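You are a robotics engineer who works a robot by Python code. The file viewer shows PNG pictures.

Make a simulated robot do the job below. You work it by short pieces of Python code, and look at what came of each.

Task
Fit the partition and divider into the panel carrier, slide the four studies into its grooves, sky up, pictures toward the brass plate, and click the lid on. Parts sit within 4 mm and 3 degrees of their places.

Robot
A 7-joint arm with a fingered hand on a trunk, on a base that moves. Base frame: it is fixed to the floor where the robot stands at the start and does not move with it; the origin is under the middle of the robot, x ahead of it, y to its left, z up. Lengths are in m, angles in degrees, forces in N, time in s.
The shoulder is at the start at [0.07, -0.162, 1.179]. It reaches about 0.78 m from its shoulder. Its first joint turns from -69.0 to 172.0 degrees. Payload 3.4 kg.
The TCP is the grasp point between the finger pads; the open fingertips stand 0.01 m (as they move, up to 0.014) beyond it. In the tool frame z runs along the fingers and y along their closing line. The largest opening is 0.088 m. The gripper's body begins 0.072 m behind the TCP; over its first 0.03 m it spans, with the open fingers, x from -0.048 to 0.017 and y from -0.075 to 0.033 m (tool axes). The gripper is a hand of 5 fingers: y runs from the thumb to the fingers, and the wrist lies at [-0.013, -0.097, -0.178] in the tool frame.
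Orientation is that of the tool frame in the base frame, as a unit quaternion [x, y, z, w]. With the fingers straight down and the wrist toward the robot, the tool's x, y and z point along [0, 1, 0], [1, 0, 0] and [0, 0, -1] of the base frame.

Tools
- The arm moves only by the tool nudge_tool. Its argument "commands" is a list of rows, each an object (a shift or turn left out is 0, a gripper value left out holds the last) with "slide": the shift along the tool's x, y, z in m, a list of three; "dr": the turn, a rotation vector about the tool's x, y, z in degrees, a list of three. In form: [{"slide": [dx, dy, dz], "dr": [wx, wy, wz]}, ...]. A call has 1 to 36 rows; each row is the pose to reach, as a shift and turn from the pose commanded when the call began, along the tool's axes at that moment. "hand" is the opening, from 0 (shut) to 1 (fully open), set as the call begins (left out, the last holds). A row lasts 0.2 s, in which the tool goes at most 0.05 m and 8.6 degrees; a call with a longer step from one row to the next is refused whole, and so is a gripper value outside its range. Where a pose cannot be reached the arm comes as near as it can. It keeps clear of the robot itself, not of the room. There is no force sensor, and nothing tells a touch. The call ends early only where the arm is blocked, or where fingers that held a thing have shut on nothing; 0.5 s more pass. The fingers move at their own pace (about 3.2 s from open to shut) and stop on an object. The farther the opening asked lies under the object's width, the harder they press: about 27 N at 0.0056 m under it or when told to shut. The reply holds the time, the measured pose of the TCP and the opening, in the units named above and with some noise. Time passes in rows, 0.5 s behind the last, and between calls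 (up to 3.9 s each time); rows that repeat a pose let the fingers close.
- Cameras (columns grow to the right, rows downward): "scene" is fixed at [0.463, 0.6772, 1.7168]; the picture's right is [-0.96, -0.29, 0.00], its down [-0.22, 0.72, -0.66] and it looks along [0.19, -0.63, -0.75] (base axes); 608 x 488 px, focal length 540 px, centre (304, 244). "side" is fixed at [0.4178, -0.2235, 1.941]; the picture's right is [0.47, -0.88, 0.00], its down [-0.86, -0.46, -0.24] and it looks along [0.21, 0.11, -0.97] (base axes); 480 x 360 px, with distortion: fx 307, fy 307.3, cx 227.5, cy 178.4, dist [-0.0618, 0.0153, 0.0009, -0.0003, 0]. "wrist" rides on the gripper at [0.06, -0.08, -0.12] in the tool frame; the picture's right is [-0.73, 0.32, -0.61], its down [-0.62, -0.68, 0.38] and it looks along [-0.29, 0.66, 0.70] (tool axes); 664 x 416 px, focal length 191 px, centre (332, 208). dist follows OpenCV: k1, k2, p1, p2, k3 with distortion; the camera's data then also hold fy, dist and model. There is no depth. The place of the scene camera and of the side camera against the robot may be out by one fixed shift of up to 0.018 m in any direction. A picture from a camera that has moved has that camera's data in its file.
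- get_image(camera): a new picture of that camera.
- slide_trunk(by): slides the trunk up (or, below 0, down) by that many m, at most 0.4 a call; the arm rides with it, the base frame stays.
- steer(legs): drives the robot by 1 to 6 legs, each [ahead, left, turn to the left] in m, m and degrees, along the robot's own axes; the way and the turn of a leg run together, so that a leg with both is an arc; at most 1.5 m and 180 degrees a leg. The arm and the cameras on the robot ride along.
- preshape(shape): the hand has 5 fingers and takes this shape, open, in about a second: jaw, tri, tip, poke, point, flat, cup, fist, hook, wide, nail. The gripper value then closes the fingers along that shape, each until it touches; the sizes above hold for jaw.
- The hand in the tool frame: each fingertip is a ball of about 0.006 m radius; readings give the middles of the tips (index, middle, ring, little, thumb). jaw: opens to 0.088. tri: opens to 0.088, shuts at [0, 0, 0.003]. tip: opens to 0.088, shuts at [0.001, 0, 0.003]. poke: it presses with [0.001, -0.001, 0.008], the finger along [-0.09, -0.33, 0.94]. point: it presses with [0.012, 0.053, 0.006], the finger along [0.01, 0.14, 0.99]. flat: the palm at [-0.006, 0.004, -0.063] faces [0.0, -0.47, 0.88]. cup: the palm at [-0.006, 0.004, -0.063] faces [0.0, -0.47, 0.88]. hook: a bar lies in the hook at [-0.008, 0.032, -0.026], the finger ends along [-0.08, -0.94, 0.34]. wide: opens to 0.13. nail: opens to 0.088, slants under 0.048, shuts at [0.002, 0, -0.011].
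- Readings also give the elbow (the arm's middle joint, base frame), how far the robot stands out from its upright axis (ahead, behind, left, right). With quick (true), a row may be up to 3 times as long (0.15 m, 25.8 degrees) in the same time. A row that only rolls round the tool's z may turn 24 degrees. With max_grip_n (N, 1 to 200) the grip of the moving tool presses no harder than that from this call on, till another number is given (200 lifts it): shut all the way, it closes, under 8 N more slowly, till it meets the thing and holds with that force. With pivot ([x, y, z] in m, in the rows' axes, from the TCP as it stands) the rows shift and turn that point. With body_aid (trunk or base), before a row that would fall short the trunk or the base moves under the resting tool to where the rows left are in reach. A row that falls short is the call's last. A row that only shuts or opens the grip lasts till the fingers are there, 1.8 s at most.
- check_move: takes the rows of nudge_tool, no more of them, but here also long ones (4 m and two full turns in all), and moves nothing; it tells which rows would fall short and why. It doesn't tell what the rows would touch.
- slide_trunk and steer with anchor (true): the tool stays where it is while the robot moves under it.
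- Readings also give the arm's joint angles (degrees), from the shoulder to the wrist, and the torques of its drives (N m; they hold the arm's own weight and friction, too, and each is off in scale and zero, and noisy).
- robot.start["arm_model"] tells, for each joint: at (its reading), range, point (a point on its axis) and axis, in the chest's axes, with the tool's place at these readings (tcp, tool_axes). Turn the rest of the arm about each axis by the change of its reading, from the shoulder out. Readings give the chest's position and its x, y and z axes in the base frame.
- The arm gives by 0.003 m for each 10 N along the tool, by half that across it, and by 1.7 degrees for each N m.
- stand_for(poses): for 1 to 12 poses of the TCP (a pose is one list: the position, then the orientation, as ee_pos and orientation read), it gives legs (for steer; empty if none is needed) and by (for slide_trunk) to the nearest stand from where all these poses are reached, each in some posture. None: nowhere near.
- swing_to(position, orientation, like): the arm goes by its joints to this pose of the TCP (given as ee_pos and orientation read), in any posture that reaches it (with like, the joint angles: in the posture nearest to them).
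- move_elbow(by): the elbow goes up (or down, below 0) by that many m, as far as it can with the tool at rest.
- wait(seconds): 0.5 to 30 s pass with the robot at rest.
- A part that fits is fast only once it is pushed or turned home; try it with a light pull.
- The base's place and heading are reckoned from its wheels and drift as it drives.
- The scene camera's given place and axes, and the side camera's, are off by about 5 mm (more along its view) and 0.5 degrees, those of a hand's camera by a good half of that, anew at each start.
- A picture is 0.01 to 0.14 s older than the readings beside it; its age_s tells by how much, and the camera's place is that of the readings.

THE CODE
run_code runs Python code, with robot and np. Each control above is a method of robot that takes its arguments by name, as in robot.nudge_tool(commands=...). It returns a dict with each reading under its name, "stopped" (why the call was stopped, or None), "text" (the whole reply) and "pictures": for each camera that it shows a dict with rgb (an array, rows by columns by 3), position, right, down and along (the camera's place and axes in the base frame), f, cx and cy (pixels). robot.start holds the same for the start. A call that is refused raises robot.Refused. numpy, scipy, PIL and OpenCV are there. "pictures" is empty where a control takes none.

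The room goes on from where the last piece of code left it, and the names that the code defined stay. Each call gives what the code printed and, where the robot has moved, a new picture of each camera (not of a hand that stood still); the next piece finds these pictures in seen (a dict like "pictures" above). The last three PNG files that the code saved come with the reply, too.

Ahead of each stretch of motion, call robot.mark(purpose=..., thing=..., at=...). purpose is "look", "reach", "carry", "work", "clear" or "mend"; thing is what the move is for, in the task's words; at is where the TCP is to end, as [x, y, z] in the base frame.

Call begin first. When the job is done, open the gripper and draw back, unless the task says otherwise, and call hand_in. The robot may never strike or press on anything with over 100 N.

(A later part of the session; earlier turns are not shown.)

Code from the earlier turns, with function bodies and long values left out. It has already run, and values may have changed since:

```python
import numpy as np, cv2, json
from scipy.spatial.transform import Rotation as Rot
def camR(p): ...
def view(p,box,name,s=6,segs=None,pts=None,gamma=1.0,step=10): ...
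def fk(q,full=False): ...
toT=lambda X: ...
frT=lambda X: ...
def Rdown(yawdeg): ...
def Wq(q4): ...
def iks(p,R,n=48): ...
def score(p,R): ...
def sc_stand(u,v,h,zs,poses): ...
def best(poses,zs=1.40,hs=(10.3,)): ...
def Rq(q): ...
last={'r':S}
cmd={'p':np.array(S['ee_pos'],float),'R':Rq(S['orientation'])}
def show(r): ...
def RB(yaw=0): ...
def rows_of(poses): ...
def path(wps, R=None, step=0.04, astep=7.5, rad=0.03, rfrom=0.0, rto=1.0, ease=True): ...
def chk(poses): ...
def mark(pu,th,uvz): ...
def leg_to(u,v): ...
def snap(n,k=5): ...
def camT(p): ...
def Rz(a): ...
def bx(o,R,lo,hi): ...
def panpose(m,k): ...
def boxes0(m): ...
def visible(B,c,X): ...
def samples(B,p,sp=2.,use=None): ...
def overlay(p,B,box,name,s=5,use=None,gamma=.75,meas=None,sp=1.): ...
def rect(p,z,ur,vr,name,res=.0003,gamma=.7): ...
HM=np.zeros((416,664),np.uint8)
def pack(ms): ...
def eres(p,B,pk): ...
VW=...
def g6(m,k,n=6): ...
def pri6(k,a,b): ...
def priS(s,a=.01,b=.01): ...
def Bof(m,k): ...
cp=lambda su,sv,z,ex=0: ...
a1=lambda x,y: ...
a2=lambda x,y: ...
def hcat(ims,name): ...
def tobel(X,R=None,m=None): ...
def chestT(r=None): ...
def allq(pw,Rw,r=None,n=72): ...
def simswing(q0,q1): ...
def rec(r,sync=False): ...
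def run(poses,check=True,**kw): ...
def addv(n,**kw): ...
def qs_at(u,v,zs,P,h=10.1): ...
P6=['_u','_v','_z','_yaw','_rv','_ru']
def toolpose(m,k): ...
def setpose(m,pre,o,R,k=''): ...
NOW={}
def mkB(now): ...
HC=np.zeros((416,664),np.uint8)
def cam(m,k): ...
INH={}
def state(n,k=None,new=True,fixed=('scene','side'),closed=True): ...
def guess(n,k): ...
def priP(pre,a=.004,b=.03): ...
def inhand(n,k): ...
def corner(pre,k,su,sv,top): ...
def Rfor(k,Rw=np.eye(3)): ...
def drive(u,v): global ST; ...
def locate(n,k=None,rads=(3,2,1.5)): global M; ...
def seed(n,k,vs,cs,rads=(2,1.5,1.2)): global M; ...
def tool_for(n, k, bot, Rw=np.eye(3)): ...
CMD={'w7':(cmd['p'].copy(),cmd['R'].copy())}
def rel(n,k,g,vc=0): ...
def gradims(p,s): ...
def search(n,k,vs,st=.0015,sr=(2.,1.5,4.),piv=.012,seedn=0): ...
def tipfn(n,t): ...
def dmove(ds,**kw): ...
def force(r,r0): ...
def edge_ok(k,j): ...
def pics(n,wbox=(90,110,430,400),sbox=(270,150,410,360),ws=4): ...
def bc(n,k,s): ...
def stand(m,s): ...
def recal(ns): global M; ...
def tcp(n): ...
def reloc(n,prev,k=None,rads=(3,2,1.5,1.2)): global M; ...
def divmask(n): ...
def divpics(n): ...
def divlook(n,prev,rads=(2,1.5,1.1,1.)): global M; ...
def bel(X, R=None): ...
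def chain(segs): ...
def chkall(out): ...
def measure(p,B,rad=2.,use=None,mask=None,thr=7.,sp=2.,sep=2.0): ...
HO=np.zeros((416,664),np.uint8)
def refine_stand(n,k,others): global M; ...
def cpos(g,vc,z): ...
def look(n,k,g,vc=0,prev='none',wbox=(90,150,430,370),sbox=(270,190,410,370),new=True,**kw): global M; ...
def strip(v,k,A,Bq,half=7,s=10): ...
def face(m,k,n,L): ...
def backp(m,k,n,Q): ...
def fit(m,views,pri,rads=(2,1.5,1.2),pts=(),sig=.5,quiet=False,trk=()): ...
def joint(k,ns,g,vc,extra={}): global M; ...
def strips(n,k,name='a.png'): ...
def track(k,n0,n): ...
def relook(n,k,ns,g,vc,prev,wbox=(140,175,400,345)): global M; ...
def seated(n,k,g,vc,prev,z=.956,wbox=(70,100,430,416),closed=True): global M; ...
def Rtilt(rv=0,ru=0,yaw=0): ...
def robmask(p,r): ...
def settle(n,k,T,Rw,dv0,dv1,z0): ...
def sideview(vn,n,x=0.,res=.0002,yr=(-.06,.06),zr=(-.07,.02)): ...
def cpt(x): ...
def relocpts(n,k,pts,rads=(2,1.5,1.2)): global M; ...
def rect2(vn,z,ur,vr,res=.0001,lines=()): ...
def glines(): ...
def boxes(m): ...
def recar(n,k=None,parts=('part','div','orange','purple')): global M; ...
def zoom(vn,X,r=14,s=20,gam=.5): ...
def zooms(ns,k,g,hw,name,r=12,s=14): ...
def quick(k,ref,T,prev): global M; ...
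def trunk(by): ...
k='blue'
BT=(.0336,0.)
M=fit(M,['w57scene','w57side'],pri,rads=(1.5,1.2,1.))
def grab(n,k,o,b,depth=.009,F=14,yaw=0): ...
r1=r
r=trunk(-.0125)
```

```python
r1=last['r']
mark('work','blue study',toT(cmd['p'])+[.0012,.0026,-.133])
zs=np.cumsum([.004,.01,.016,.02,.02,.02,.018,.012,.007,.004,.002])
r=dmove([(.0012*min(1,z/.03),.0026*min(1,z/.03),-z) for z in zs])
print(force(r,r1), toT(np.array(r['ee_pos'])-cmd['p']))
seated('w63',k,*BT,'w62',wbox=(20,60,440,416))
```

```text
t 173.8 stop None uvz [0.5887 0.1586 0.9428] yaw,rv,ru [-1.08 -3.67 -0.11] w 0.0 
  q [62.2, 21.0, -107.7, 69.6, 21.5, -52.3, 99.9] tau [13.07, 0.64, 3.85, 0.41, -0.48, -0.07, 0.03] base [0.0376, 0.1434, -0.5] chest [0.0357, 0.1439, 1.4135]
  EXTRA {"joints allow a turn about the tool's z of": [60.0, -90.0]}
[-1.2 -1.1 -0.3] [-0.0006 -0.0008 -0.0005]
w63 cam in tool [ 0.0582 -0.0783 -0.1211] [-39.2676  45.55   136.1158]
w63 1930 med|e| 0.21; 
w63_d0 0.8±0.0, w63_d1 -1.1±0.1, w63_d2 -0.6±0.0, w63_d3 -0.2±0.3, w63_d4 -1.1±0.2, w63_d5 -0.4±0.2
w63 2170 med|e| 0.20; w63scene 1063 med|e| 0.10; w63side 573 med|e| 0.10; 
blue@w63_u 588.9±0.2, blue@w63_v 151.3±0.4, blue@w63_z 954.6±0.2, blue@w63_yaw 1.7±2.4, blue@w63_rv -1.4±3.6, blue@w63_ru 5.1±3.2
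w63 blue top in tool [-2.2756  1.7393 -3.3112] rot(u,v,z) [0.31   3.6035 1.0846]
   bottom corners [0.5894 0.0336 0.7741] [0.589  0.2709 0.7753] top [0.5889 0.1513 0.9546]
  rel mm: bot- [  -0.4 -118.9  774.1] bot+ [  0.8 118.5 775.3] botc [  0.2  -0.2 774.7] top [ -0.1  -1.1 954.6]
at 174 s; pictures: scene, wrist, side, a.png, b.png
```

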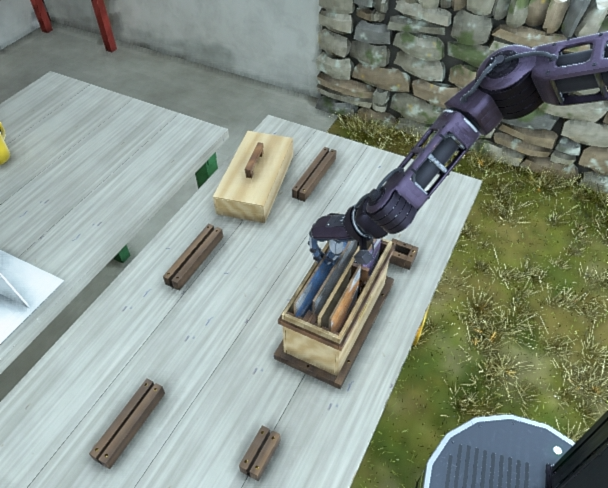

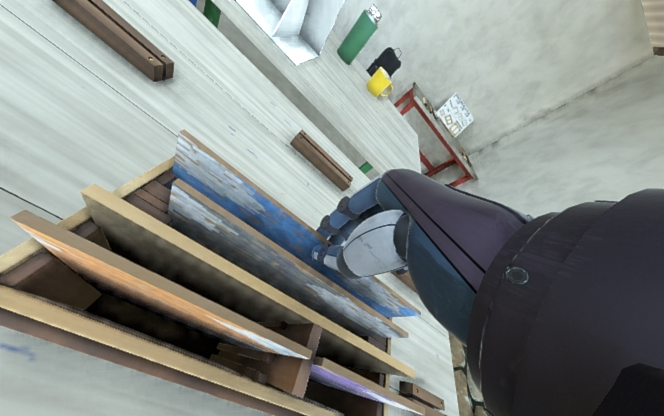

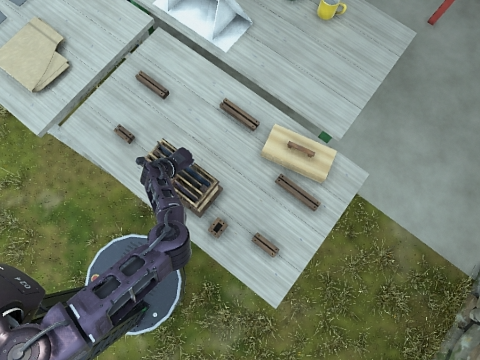

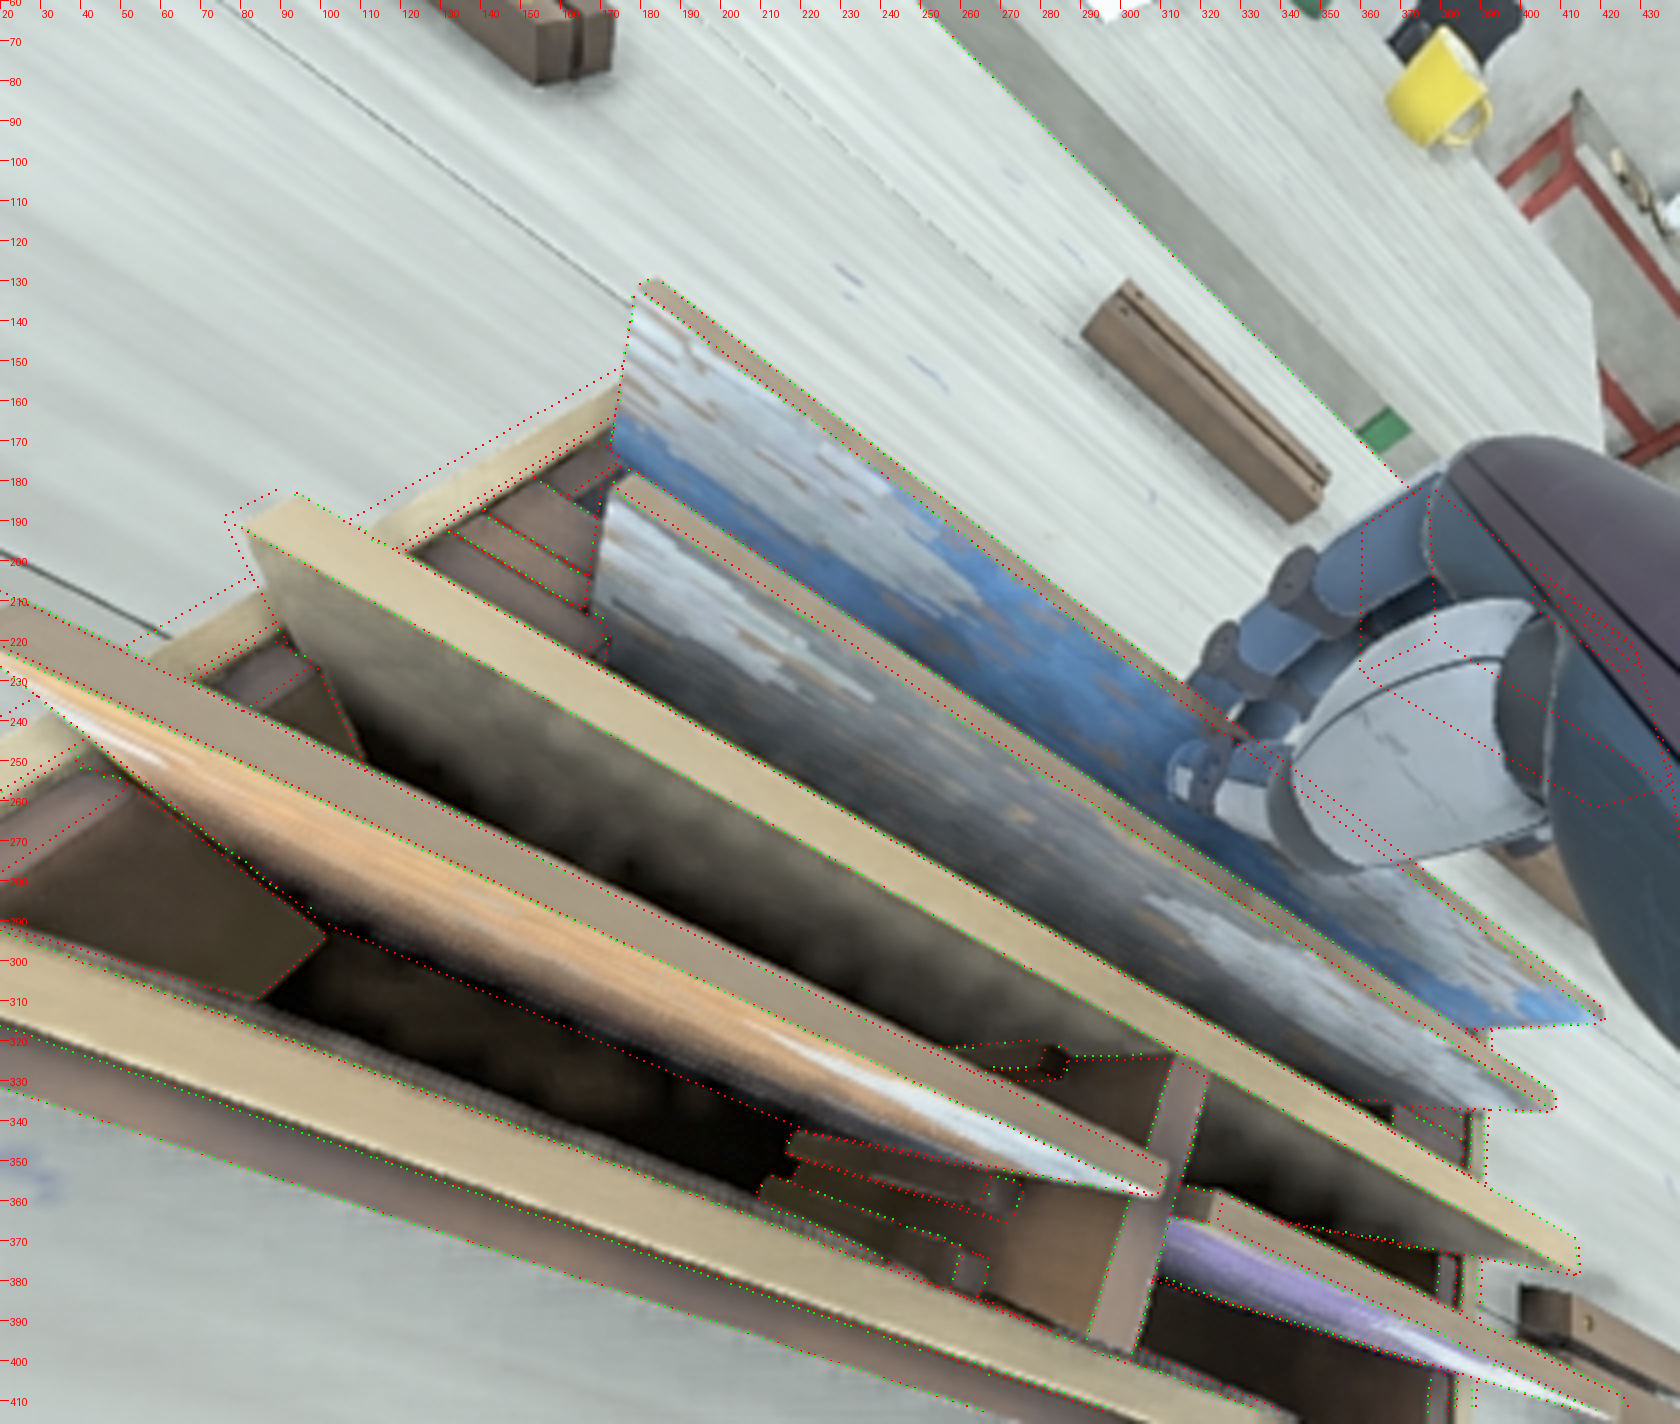

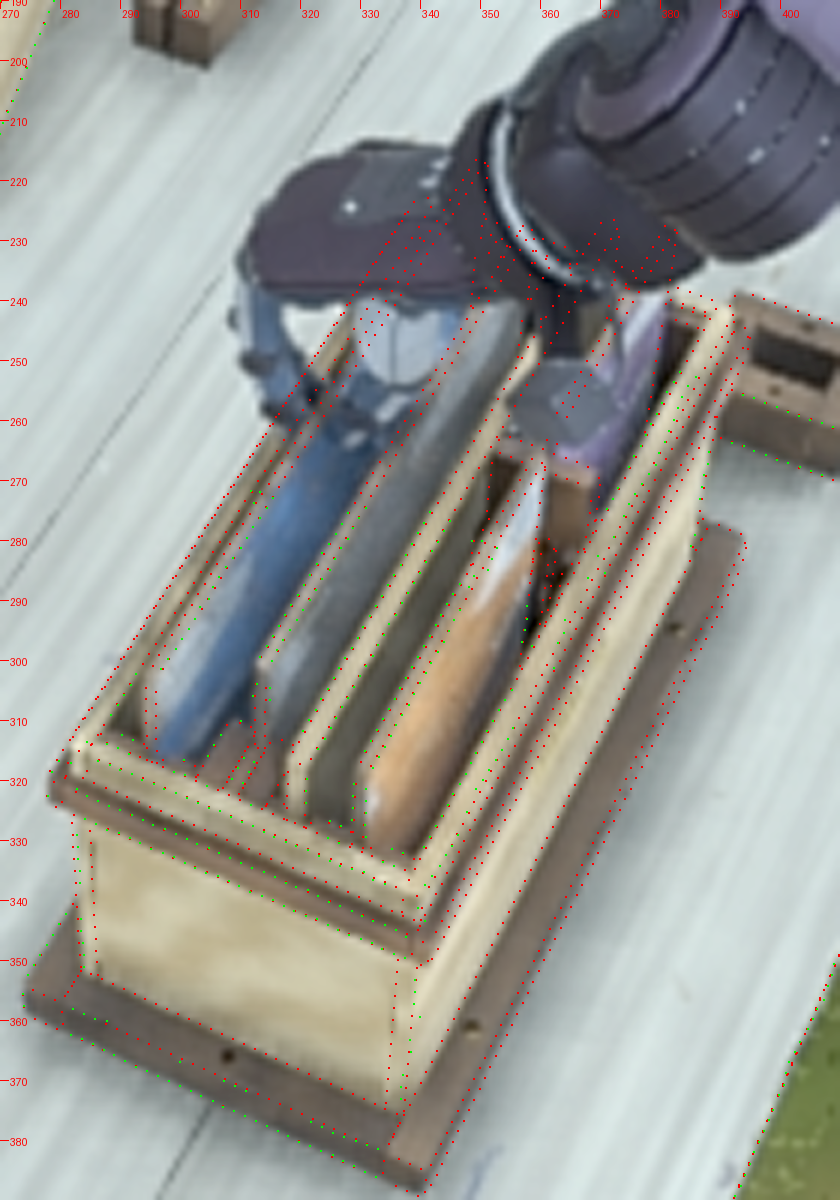

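```python
n='w63'
relocpts(n,k,[(corner(NOW['part'],'part',-1,1,1),(80.3,192)),(corner(NOW['part'],'part',1,1,1),(93.5,183.5)),(corner(NOW['part'],'part',-1,-1,1),(414.5,377.7)),(corner(NOW['gray'],'gray',-1,-1,1),(408,337))],rads=(3,2,1.5,1.2))
overlay(cam(M,n),Bof(M,n),(0,120,440,416),'a.png',4,meas=VW[n]['ms'],sp=2.)
view(cam(M,'w56'),(10,190,330,416),'b.png',5,gamma=.7)
```

```text
w63 0 ; 
w63_d0 0.4±0.5, w63_d1 -0.7±0.8, w63_d2 1.0±0.5, w63_d3 2.5±3.6, w63_d4 -0.2±3.9, w63_d5 -2.4±1.4
w63 1907 med|e| 0.25; 
w63_d0 0.6±0.0, w63_d1 -0.6±0.1, w63_d2 0.4±0.0, w63_d3 0.8±0.3, w63_d4 0.2±0.2, w63_d5 1.1±0.2
at 174 s; pictures: a.png, b.png
```

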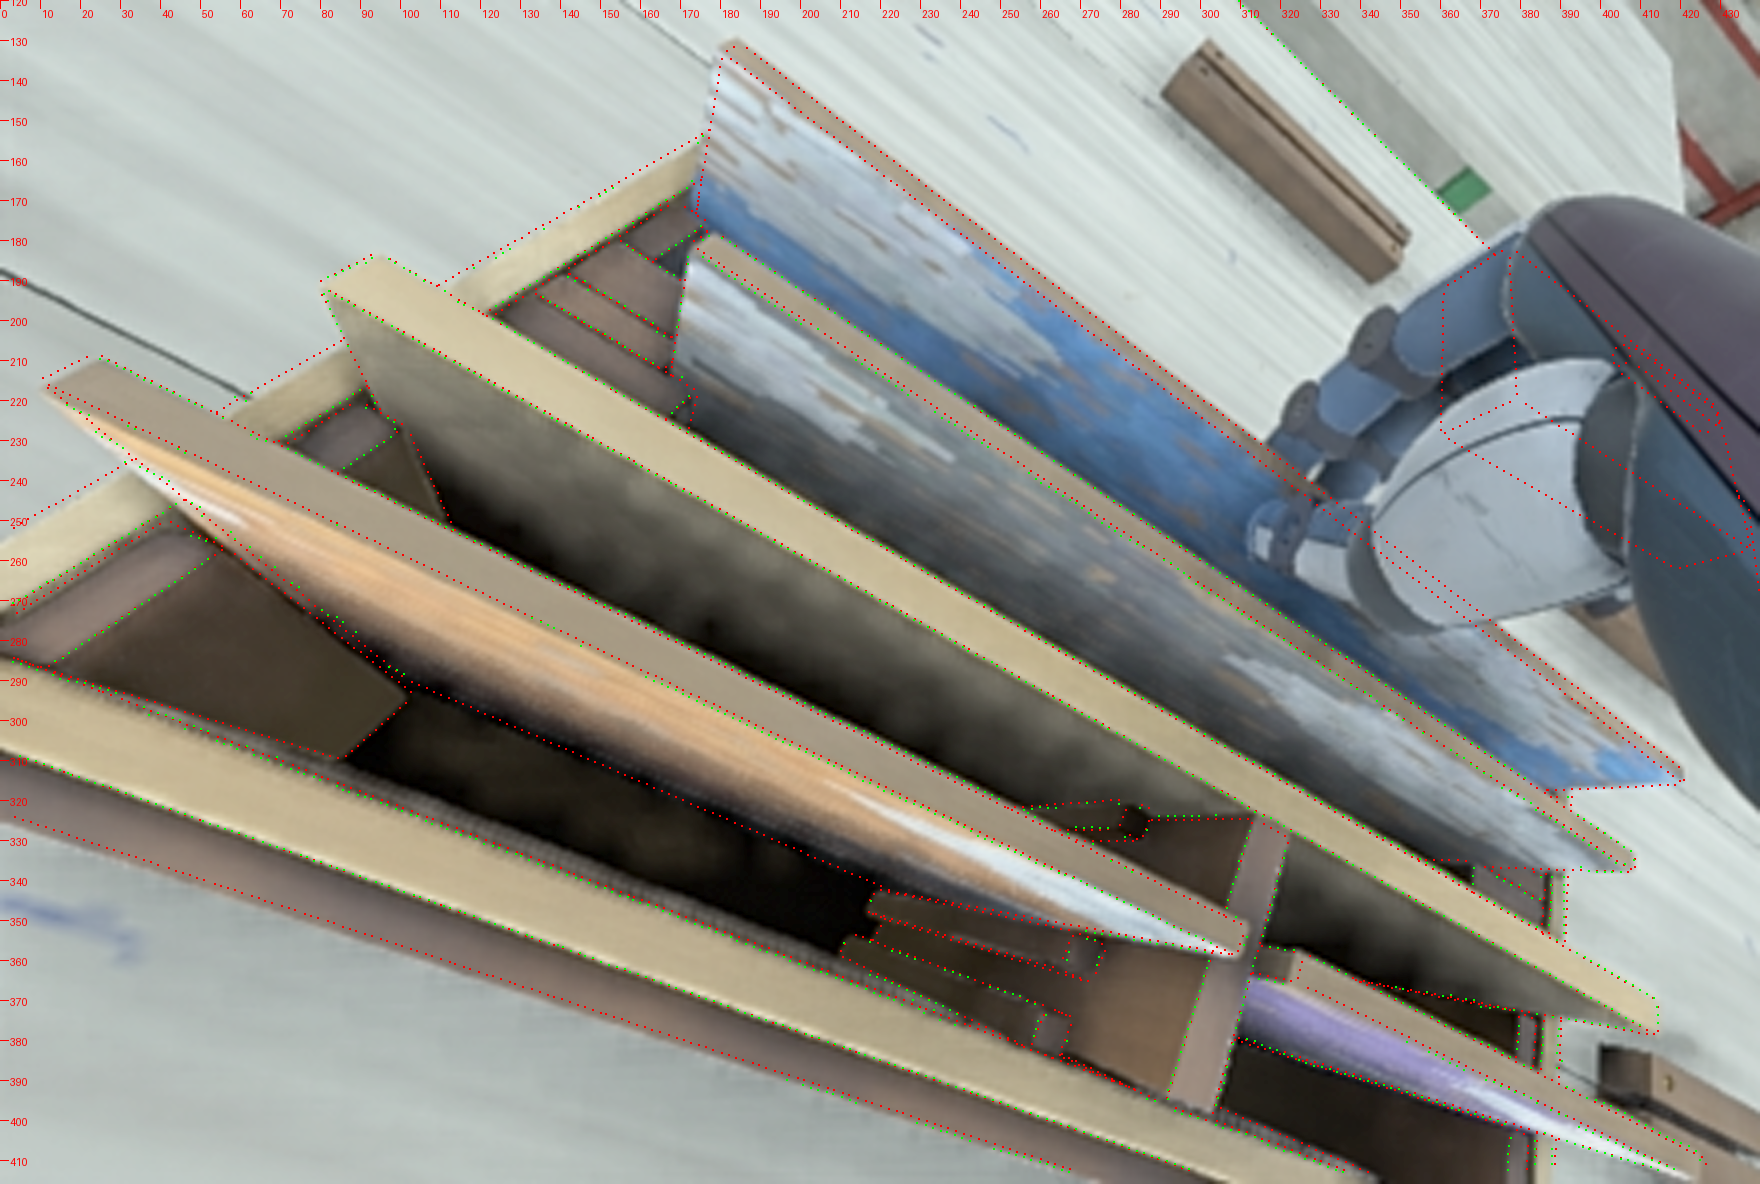

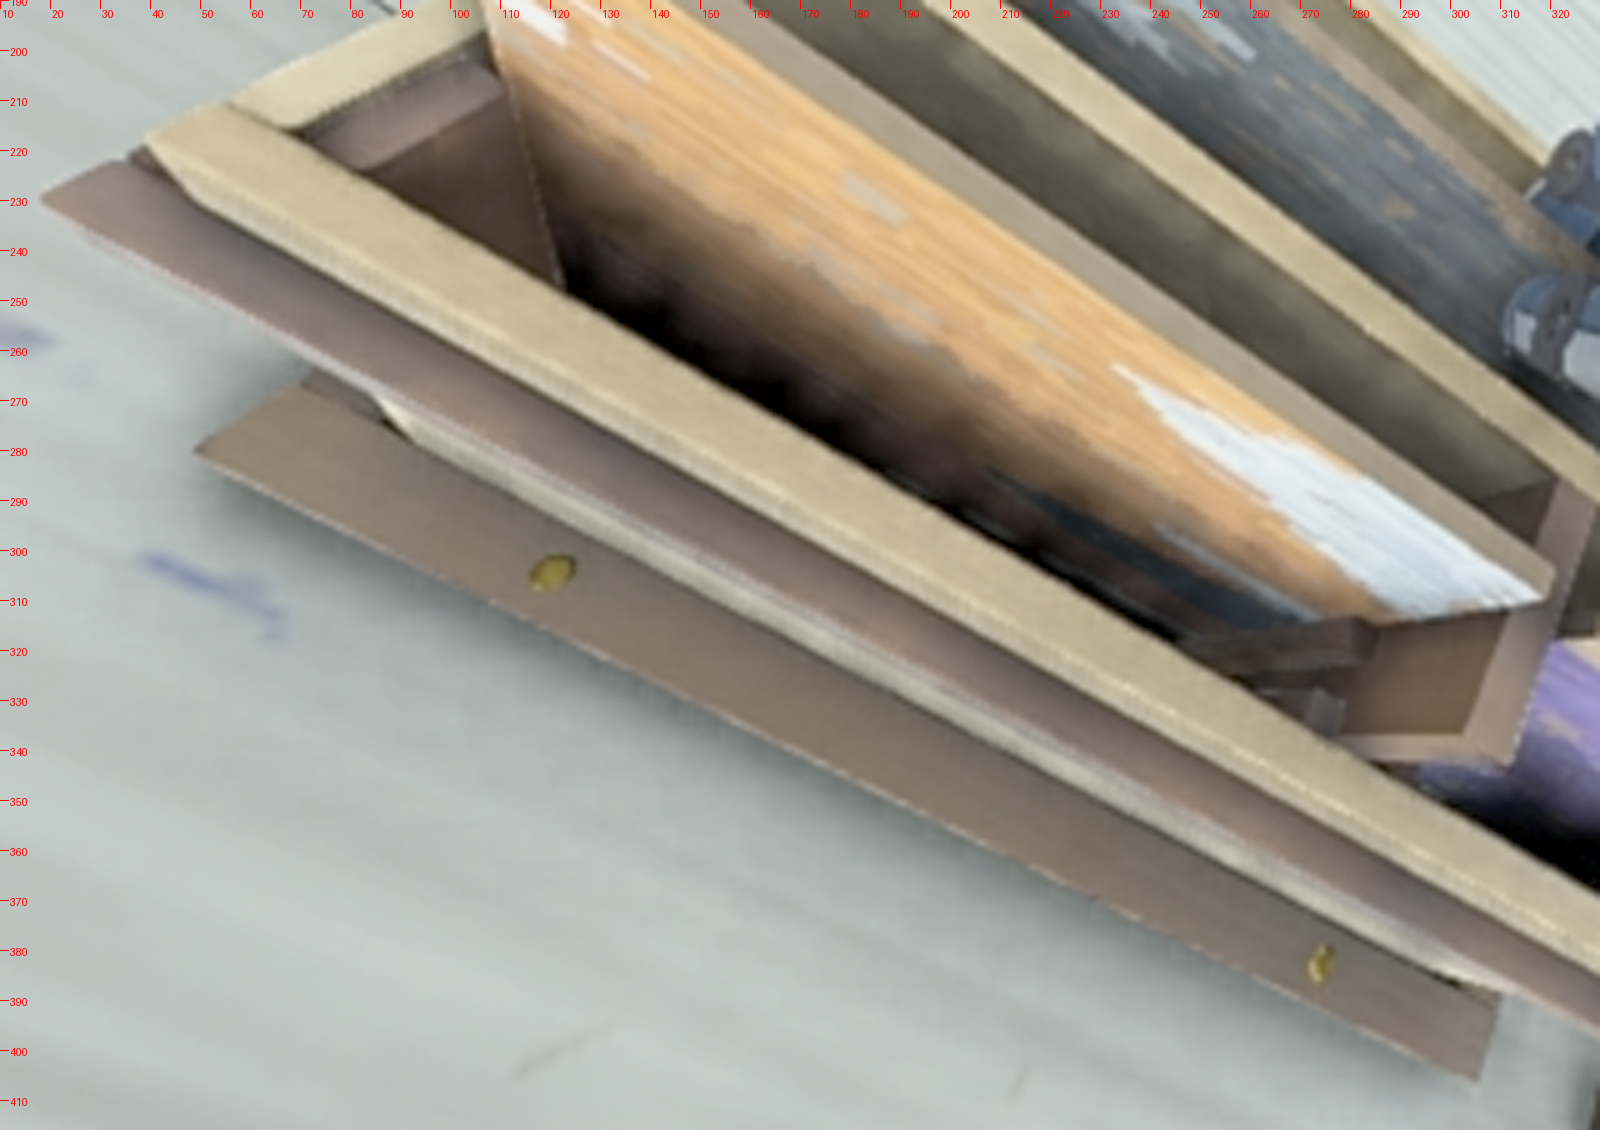

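```python
pick=[(.925,-.13,.85,12.8),(.925,-.13,1.0,12.8)]
plc=[(.56,.158,.975,0),(.56,.158,1.07,0)]
us=np.arange(-.04,.38,.04); vs_=np.arange(-.05,.45,.05)
for zs_ in(1.41,1.34):
  for nm,P_ in(('pick',pick),('place',plc)):
    print(nm,zs_,np.round(vs_,2))
    for u in (us[6:] if nm=='pick' else us[:5]): print('%.2f'%u,[int(sc_stand(u,v,9.8,zs_,P_)) for v in vs_])
print([v for v in VW if not v.endswith('scene') and not v.endswith('side')])
for v in('w57','w24','w0','w5','scene','side'): VW[v]['use']=lambda b:b in('lid','handle','table')
M=fit(M,['w57','w24','w5','scene','side'],{**{a:(None,.002) for a in('lu','lv','la','lb','lz','hz','hw','hl','ht')},'lyaw':(None,.01),**pri6('w24_d',.001,.002),**pri6('w5_d',.001,.002)},rads=(2,1.5,1.2))
for v in('w57','w24','w0','w5','scene','side'): VW[v]['use']=None
```

```text
pick 1.41 [-0.05  0.    0.05  0.1   0.15  0.2   0.25  0.3   0.35  0.4 ]
0.20 [-99, -99, -99, -99, -99, -99, -99, -99, -99, -99]
0.24 [-99, -99, -99, -99, -99, -99, -99, -99, -99, -99]
0.28 [-99, -99, -99, -99, -99, -99, -99, -99, -99, -99]
0.32 [3, 4, -1, -99, -99, -99, -99, -99, -99, -99]
0.36 [27, 27, 24, 19, 8, -99, -99, -99, -99, -99]
place 1.41 [-0.05  0.    0.05  0.1   0.15  0.2   0.25  0.3   0.35  0.4 ]
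-0.04 [-99, 9, 25, 24, 26, 28, 29, 31, 36, 41]
0.00 [8, 21, 20, 22, 21, 22, 24, 28, 34, 38]
0.04 [14, 19, 17, 16, 17, 19, 22, 25, 30, 35]
0.08 [12, 14, 15, 13, 12, 13, 16, 20, 23, 26]
0.12 [11, 12, 11, 10, 8, 9, 10, 13, 15, 18]
pick 1.34 [-0.05  0.    0.05  0.1   0.15  0.2   0.25  0.3   0.35  0.4 ]
0.20 [-99, -99, -99, -99, -99, -99, -99, -99, -99, -99]
0.24 [-99, -99, -99, -99, -99, -99, -99, -99, -99, -99]
0.28 [15, 16, 13, 4, -99, -99, -99, -99, -99, -99]
0.32 [35, 35, 33, 28, 20, 5, -99, -99, -99, -99]
0.36 [33, 37, 39, 43, 37, 27, 12, -99, -99, -99]
place 1.34 [-0.05  0.    0.05  0.1   0.15  0.2   0.25  0.3   0.35  0.4 ]
-0.04 [8, 22, 22, 24, 23, 24, 24, 27, 32, 35]
0.00 [15, 20, 20, 19, 18, 19, 21, 24, 29, 32]
0.04 [15, 17, 15, 13, 17, 18, 19, 22, 25, 29]
0.08 [13, 12, 10, 7, 11, 12, 14, 15, 16, 19]
0.12 [10, 7, 4, 1, 5, 5, 7, 6, 8, 11]
['w0', 'w1', 'w2', 'w3', 'w4', 'w5', 'w6', 'w7', 'w8', 'w9', 'w10', 'w11', 'w12', 'w13', 'w14', 'w15', 'w16', 'w17', 'w18', 'w19', 'w20', 'w21', 'w22', 'w23', 'w24', 'w25', 'w26', 'w27', 'w28', 'w29', 'w30', 'w31', 'w32', 'w33', 'w34', 'w35', 'w36', 'w37', 'w38', 'w39', 'w40', 'w41', 'w42', 'w43', 'w44', 'w45', 'w46', 'w47', 'w48', 'w49', 'q1', 'q2', 'q3', 'w50', 'w51', 'w52', 'q4', 'q5', 'w53', 'w54', 'w55', 'w56', 'w57', 'w58', 'w59', 'w60', 'w61', 'w62', 'w63']
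w57 503 med|e| 0.08; w24 241 med|e| 0.08; w5 418 med|e| 0.10; scene 559 med|e| 0.10; side 525 med|e| 0.10; 
lu 918.9±0.1, lv -134.3±0.1, la 63.5±0.1, lb 132.3±0.1, lz 829.4±0.2, hz 860.8±0.2, hw 7.3±0.1, hl 54.0±0.3, ht 13.5±0.4, lyaw 224.7±0.8, w24_d0 -0.3±0.5, w24_d1 1.7±0.5, w24_d2 0.5±0.3, w24_d3 1.6±1.0, w24_d4 -0.3±1.1, w24_d5 1.5±0.8, w5_d0 -1.3±0.4, w5_d1 -0.7±0.4, w5_d2 0.1±0.5, w5_d3 -0.6±0.6, w5_d4 -1.1±1.3, w5_d5 -0.2±0.6
at 174 s; pictures: none, as the robot has not moved
```

```python
pc=cam(M,'w57scene')
def ray(p,uv): d=camR(p).T@np.array([(uv[0]-p['cx'])/p['f'],(uv[1]-p['cy'])/p['f'],1]); return p['position'],d
for uv,vv in(((537,150),.065),((560,166),.15),((485,407),.0),((480,470),.13),((578,258),.0)):
    o_,d=ray(pc,uv); print(uv,o_+d*(vv-o_[1])/d[1])
SL=(.30,.035); LY=float(np.degrees(M['lyaw']))
x,y,h=last['r']['robot x, y, heading']; sh=np.r_[SL,0]-toT([x,y,0])+[0,0,-.08]
goal=bel([M['lu'],M['lv'],M['hz']+.048],RB(LY)); p=toT(cmd['p']); pre=goal-sh
print(goal,pre)
ps=path([p+[0,0,.055],pre],RB(LY),rad=.02,rfrom=.3); chk(ps+[(ps[-1][0]-[0,0,.06],RB(LY))])
```

```text
(537, 150) [0.3116 0.065  1.2439]
(560, 166) [0.2819 0.15   1.2909]
(485, 407) [0.1926 0.     0.4125]
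(480, 470) [0.1538 0.13   0.3442]
(578, 258) [0.1823 0.     1.0107]
[ 0.9174 -0.1298  0.9056] [ 0.6287 -0.0169  0.9856]
8 every row is in reach
fingertips at the last pose, as now bent (base frame): [[0.621, -0.123, 0.923], [0.622, -0.137, 0.923], [0.613, -0.151, 0.981], [0.612, -0.161, 0.985], [0.61, -0.129, 0.924]]
at 174 s; pictures: scene, wrist, side
```

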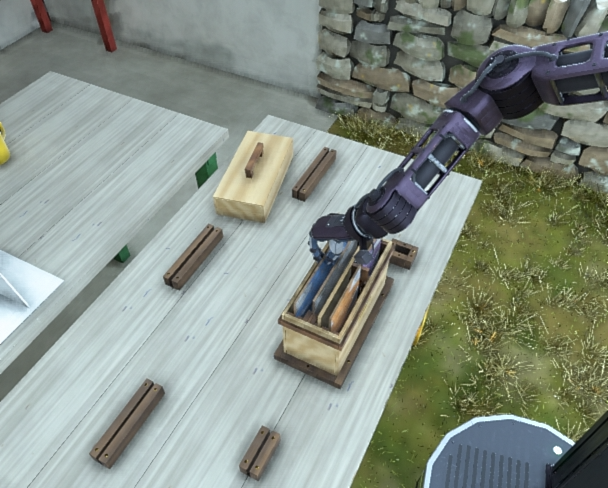

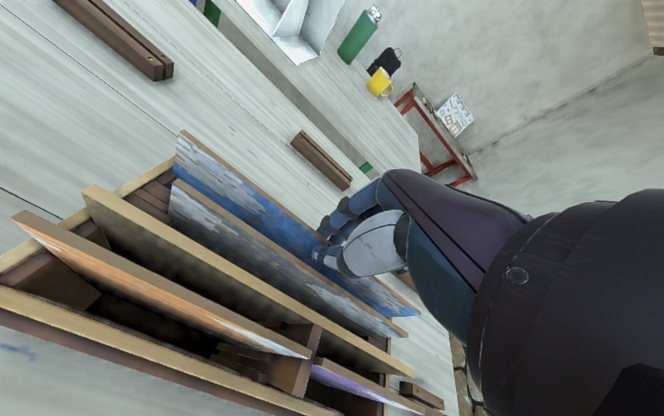

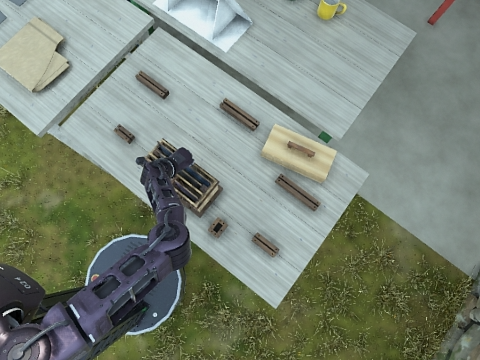

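```python
mark('clear','blue study',p+[0,0,.055])
r=run([(cmd['p'],cmd['R'])],hand=.095); print(r['fingertips'])
assert r['width']>.005
mark('reach','lid',goal)
r=run(ps); assert not r['stopped'] and np.linalg.norm(toT(np.array(r['ee_pos']))-pre)<.008
r=drive(*SL); assert not r['stopped']
r=trunk(-.08)
state('w64',closed=False); VW['w64']['mask']=HO|HC; locate('w64',rads=(6,4,3,2,1.5)); pics('w64',(60,60,460,416),(200,70,420,390),3)
```

```text
t 175.1 stop None uvz [0.5888 0.1582 0.9432] yaw,rv,ru [-1.24 -3.67 -0.12] w 0.007 
  q [62.3, 21.1, -107.7, 69.6, 21.6, -52.3, 99.8] tau [12.64, 0.16, 3.35, 0.56, -0.4, -0.01, 0.02] base [0.0376, 0.1434, -0.5] chest [0.0355, 0.1439, 1.4135]
  EXTRA {"joints allow a turn about the tool's z of": [60.0, -90.0]}
[[0.0064, 0.0101, 0.0028], [-0.008, 0.0106, 0.0034], [-0.021, -0.0061, -0.0493], [-0.0312, -0.0071, -0.0532], [-0.0001, -0.0098, 0.0035]]
t 177.1 stop None uvz [ 0.6331 -0.0187  0.9865] yaw,rv,ru [13.05  0.   -0.  ] w 0.007 
  q [76.7, 42.2, -123.3, 69.1, 46.2, -18.9, 68.0] tau [12.55, 1.78, 3.57, -0.62, -0.26, 0.14, 0.07] base [0.0376, 0.1434, -0.5] chest [0.0362, 0.1422, 1.4115]
  EXTRA {"joints allow a turn about the tool's z of": [100.0, -10.0]}
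t 179.6 stop None uvz [ 0.9213 -0.1347  0.9848] yaw,rv,ru [12.89  0.   -0.  ] w 0.007 
  q [76.6, 42.2, -123.3, 69.1, 46.1, -19.0, 68.1] tau [13.01, 1.55, 3.77, -0.46, -0.24, 0.16, 0.07] base [0.2981, -0.0182, -1.0] chest [0.3019, -0.0188, 1.4125]
t 181.2 stop None uvz [ 0.9204 -0.1338  0.9069] yaw,rv,ru [12.57  0.   -0.  ] w 0.007 
  q [76.8, 42.5, -123.2, 69.4, 46.0, -19.2, 68.1] tau [11.95, 0.76, 3.29, -0.76, -0.06, 0.3, -0.08] base [0.2981, -0.0183, -1.0] chest [0.3005, -0.0187, 1.3316]
w64 cam in tool [ 0.059  -0.0798 -0.1195] [-39.1989  45.8024 135.9604]
w64 739 med|e| 0.10; 
S7_0 -4.3±1.2, S7_1 -2.5±1.8, S7_2 4.4±2.4, w64_d0 -0.0±1.2, w64_d1 0.0±1.2, w64_d2 0.9±0.1, w64_d3 -2.9±0.4, w64_d4 -2.1±0.7, w64_d5 0.1±2.4
at 181 s; pictures: scene, wrist, side, a.png, b.png
```

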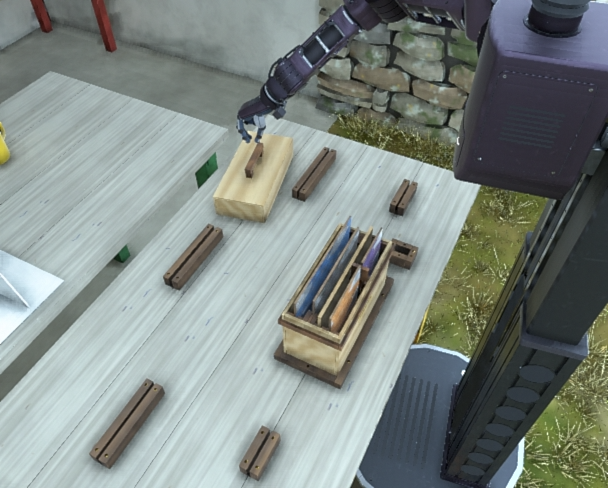

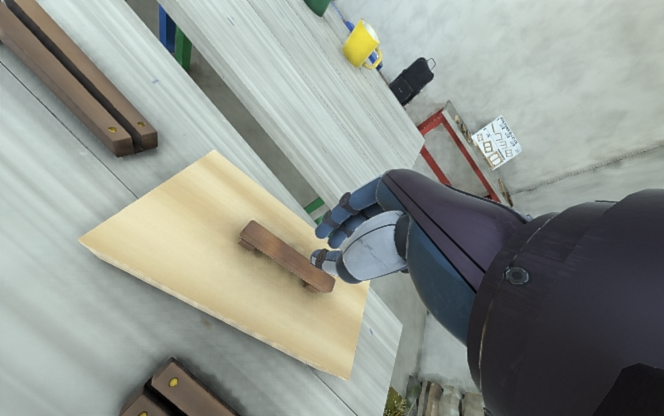

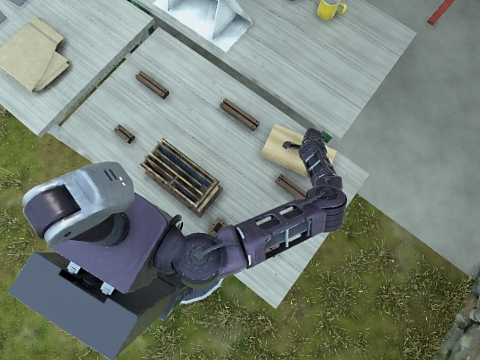

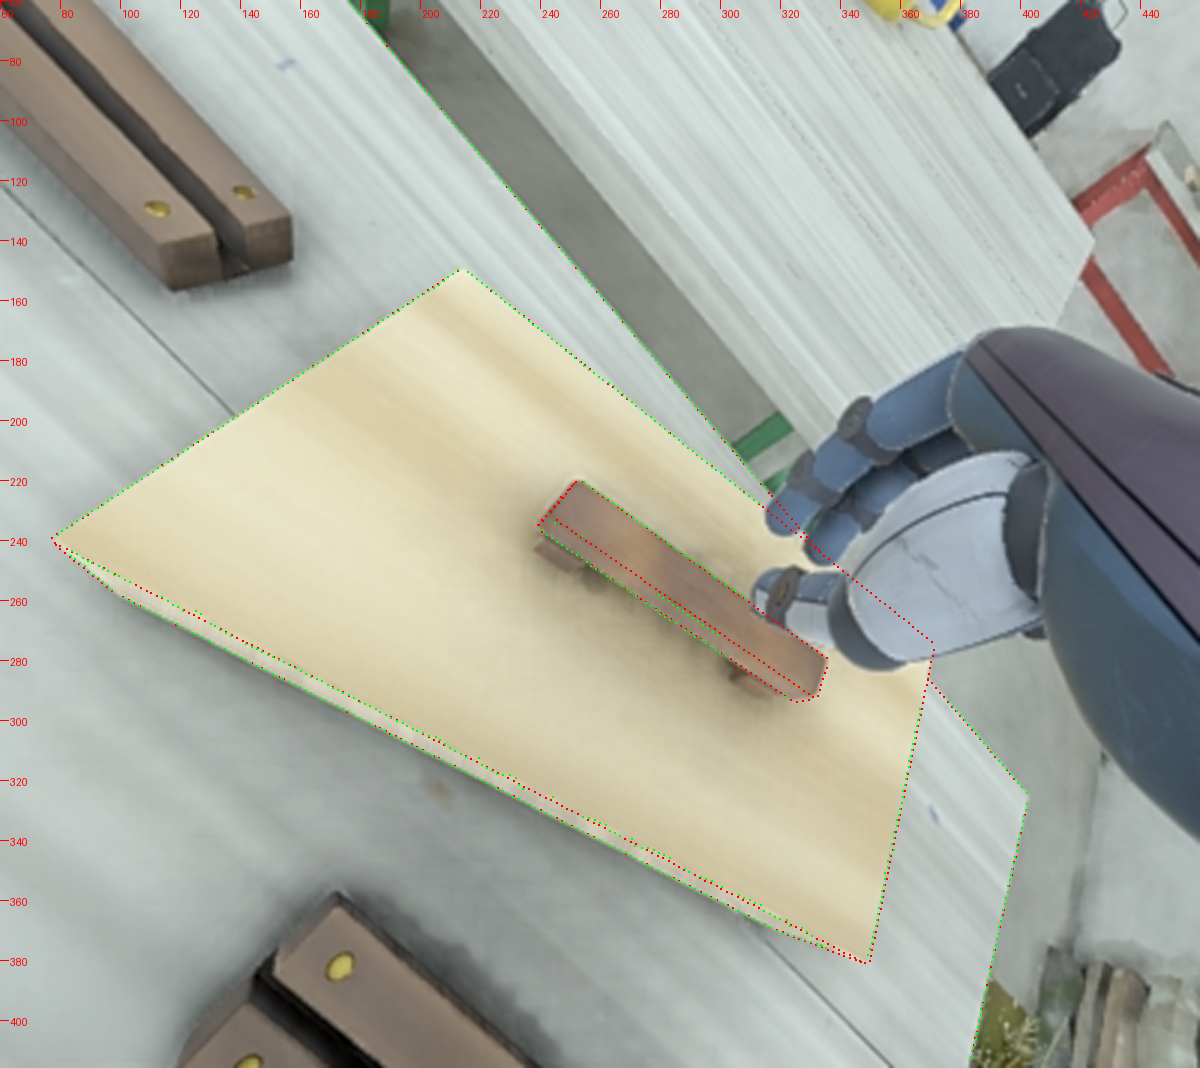

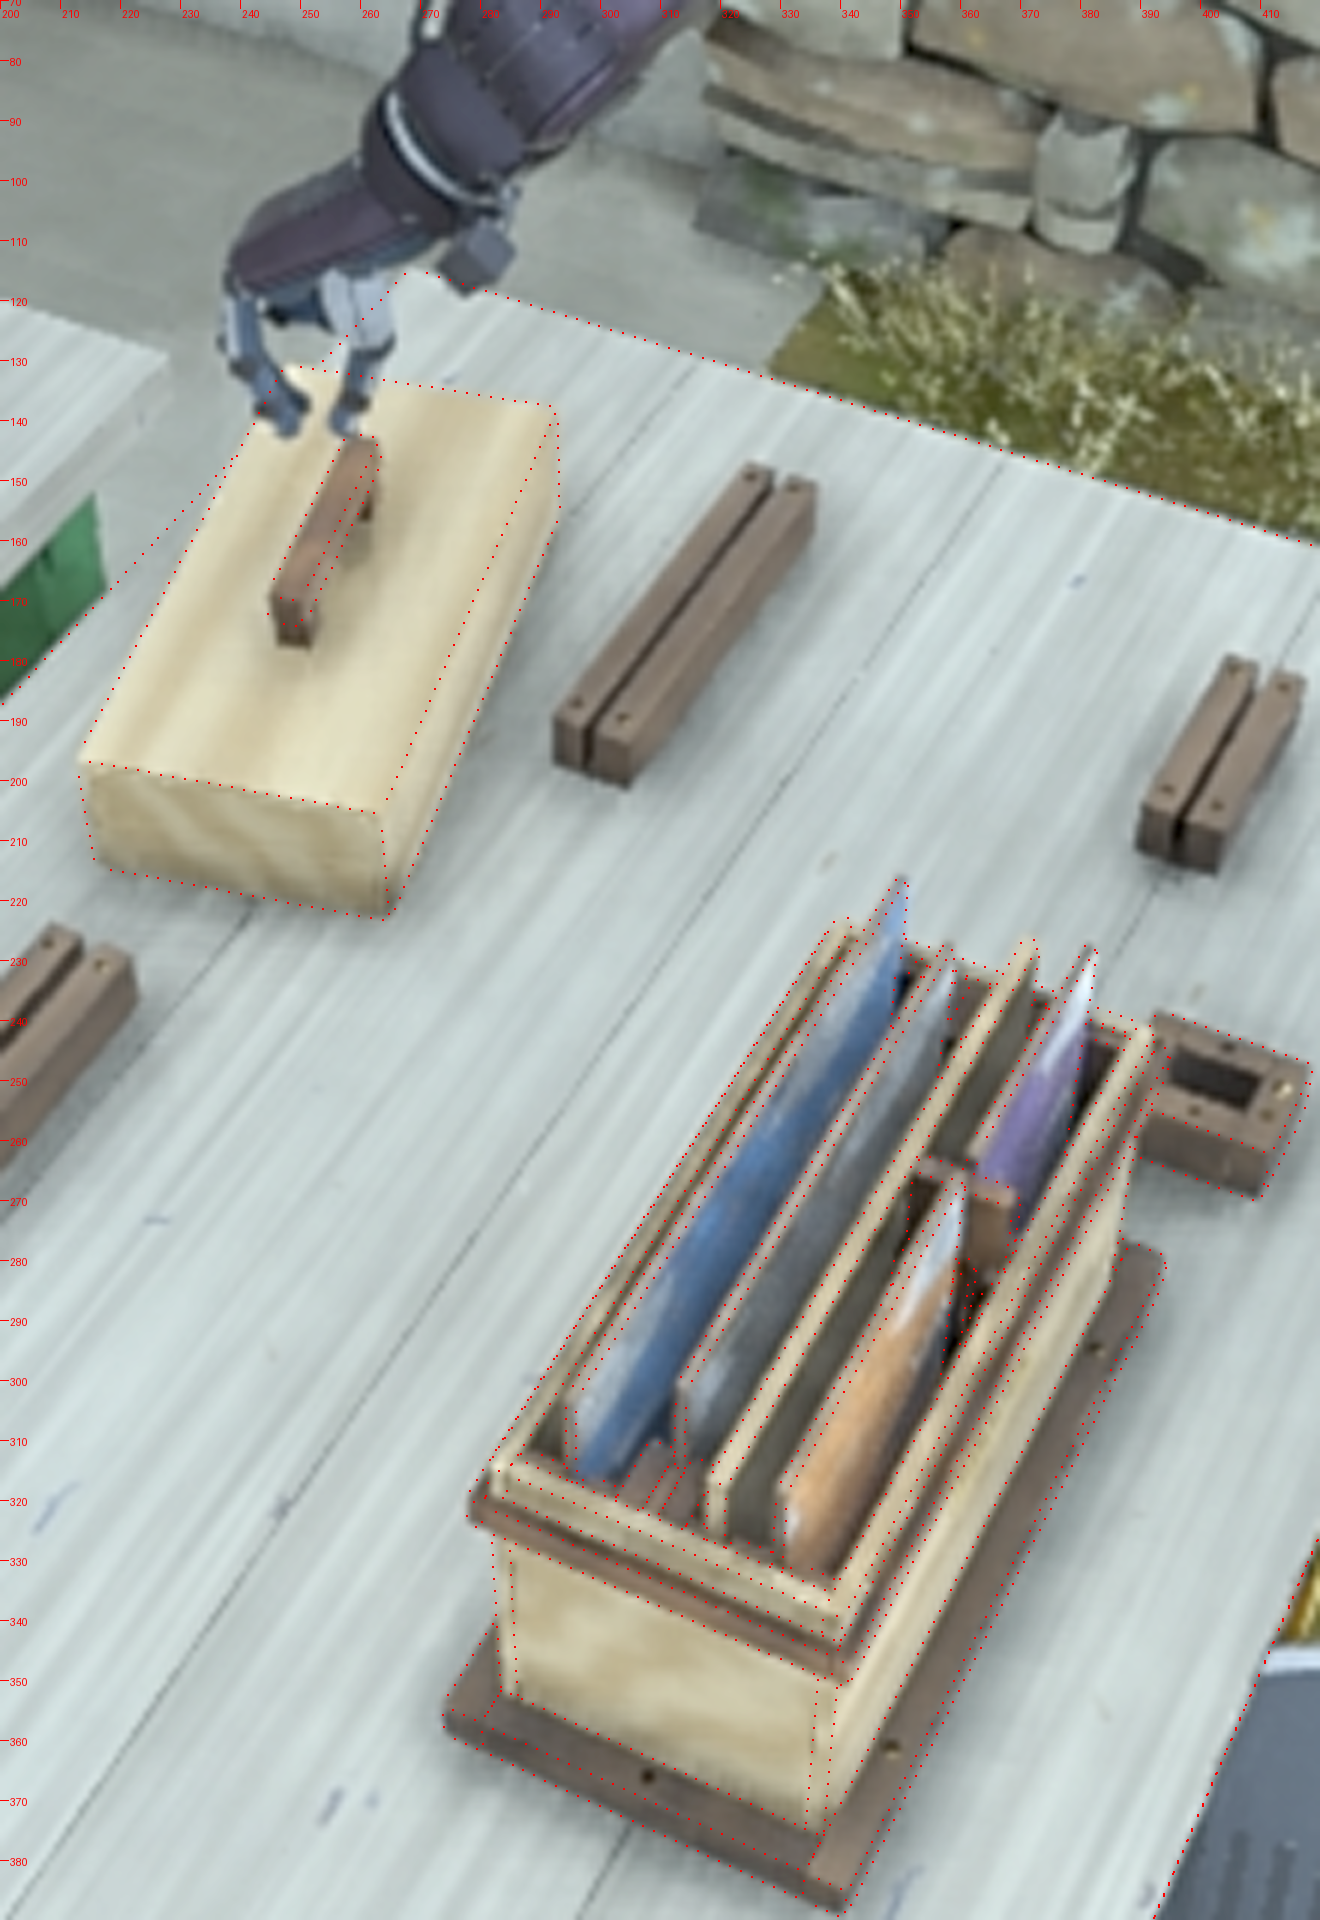

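```python
n='w64'
pri={'cu':(None,.001),'cv':(None,.001),'cyaw':(None,.006)}
for q in('part','orange','purple','gray','blue'): pri.update({NOW[q]+'_u':(None,.001),NOW[q]+'_yaw':(None,.006)})
M=fit(M,['w64scene','w64side'],pri,rads=(1.5,1.2,1.))
t,Rt=toolpose(M,n); Rw=Rz(M['lyaw'])@Rdown(0); D=Rw@Rt.T; rvv=Rot.from_matrix(D).as_rotvec(degrees=True)
TL=np.array([-.002,.0014,.0046]); d=np.array([M['lu'],M['lv'],.857])-(t+Rw@TL); print(d,rvv)
mark('reach','lid',toT(cmd['p'])+d)
dmove([np.r_[d*[min(1,3*f),min(1,3*f),f],rvv[2]*min(1,3*f)] for f in(.08,.25,.45,.65,.82,.94,1)],hand=.38)
r=run([(cmd['p'],cmd['R'])],hand=0.,max_grip_n=18); print(r['fingertips'])
# lid as a free body
M['lh']=M['lz']-M['z0']; M['hh']=M['hz']-M['lz']
M.update(lid_u=M['lu'],lid_v=M['lv'],lid_z=M['lz'],lid_yaw=M['lyaw'],lid_rv=0.,lid_ru=0.)
_bx4=boxes
def boxes(m):
    B=_bx4(m); B.pop('handle'); o,R=panpose(m,'lid')
    B['lid']=bx(o,R,[-m['la'],-m['lb'],-m['lh']],[m['la'],m['lb'],0])
    B['lidh']=bx(o,R,[-m['hw'],-m['hl'],m['hh']-m['ht']],[m['hw'],m['hl'],m['hh']])
    return B
print(P6)
n='w65'; k='lid'; CMD[n]=(cmd['p'].copy(),cmd['R'].copy()); vs=state(n,k); VW[n]['mask']=HO|HC|HM
setpose(M,'lid@'+n,*panpose(M,'lid'))
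M.update({f'{n}_d{i}':M.get(f'w64_d{i}',0) for i in range(6)})
M=fit(M,vs,{**pri6(n+'_d',.0015,.003),**priP('lid@'+n,.002,.02)},rads=(4,3,2,1.5,1.2))
def lidin(n):
    t,Rt=toolpose(M,n); o,R=panpose(M,'lid@'+n); INH['lid']=(Rt.T@(o-t),Rt.T@R)
    print(n,'bar centre in tool',(Rt.T@(o+R@[0,0,M['hh']-M['ht']/2]-t)*1e3).round(1),'rot(u,v,z)',Rot.from_matrix(Rdown(0)@Rt.T@R).as_rotvec(degrees=True).round(2))
lidin(n); pics(n,(20,60,460,416),(200,90,320,240),3)
```

```text
w64scene 1134 med|e| 0.10; w64side 392 med|e| 0.10; 
cu 555.5±0.1, cv 152.3±0.1, cyaw 7.2±1.2, part@w17_u 541.5±0.1, part@w17_yaw 6.4±1.8, orange@w30_u 521.5±0.2, orange@w30_yaw 3.3±3.4, purple@w36_u 521.8±0.3, purple@w36_yaw -1.6±5.2, gray@w56_u 562.7±0.2, gray@w56_yaw 3.4±3.5, blue@w63_u 588.7±0.3, blue@w63_yaw 2.9±3.5
[ 0.0008  0.0009 -0.0539] [ 0.025   0.2094 -0.1134]
t 183.0 stop None uvz [ 0.9199 -0.1325  0.8526] yaw,rv,ru [12.57  0.   -0.  ] w 0.0312 
  q [67.6, 36.1, -121.3, 55.7, 45.8, -12.6, 67.8] tau [12.39, 2.47, 3.15, -0.75, -0.17, 0.2, 0.07] base [0.2981, -0.0183, -1.0] chest [0.3007, -0.0186, 1.3317]
  EXTRA {"joints allow a turn about the tool's z of": [80.0, -10.0]}
t 184.8 stop None uvz [ 0.9199 -0.1323  0.8524] yaw,rv,ru [12.73 -0.06  0.1 ] w 0.009 
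  q [67.5, 36.2, -121.2, 55.7, 45.6, -12.6, 67.8] tau [12.92, 2.5, 2.96, -1.17, -0.09, 0.16, -0.02] base [0.2981, -0.0183, -1.0] chest [0.3007, -0.0185, 1.3317]
  EXTRA {"joints allow a turn about the tool's z of": [80.0, -10.0]}
[[0.0082, 0.011, 0.0037], [-0.0075, 0.0116, 0.0038], [-0.0206, -0.0059, -0.051], [-0.0298, -0.0066, -0.0563], [0.0002, -0.0125, 0.0018]]
['_u', '_v', '_z', '_yaw', '_rv', '_ru']
w65 cam in tool [ 0.0592 -0.0786 -0.1192] [-39.523   45.6083 135.9556]
w65 776 med|e| 0.10; w65scene 1132 med|e| 0.10; w65side 434 med|e| 0.10; 
w65_d0 -0.1±0.4, w65_d1 -0.5±0.4, w65_d2 1.6±0.5, w65_d3 0.6±0.7, w65_d4 -0.5±1.5, w65_d5 0.1±1.1, lid@w65_u 918.4±0.3, lid@w65_v -134.5±0.4, lid@w65_z 829.1±0.4, lid@w65_yaw 225.4±1.1, lid@w65_rv 0.6±1.7, lid@w65_ru 2.9±1.3
w65 bar centre in tool [-2.5  1.2  7.5] rot(u,v,z) [ 0.19  0.18 -0.11]
at 185 s; pictures: scene, wrist, side, a.png, b.png
```

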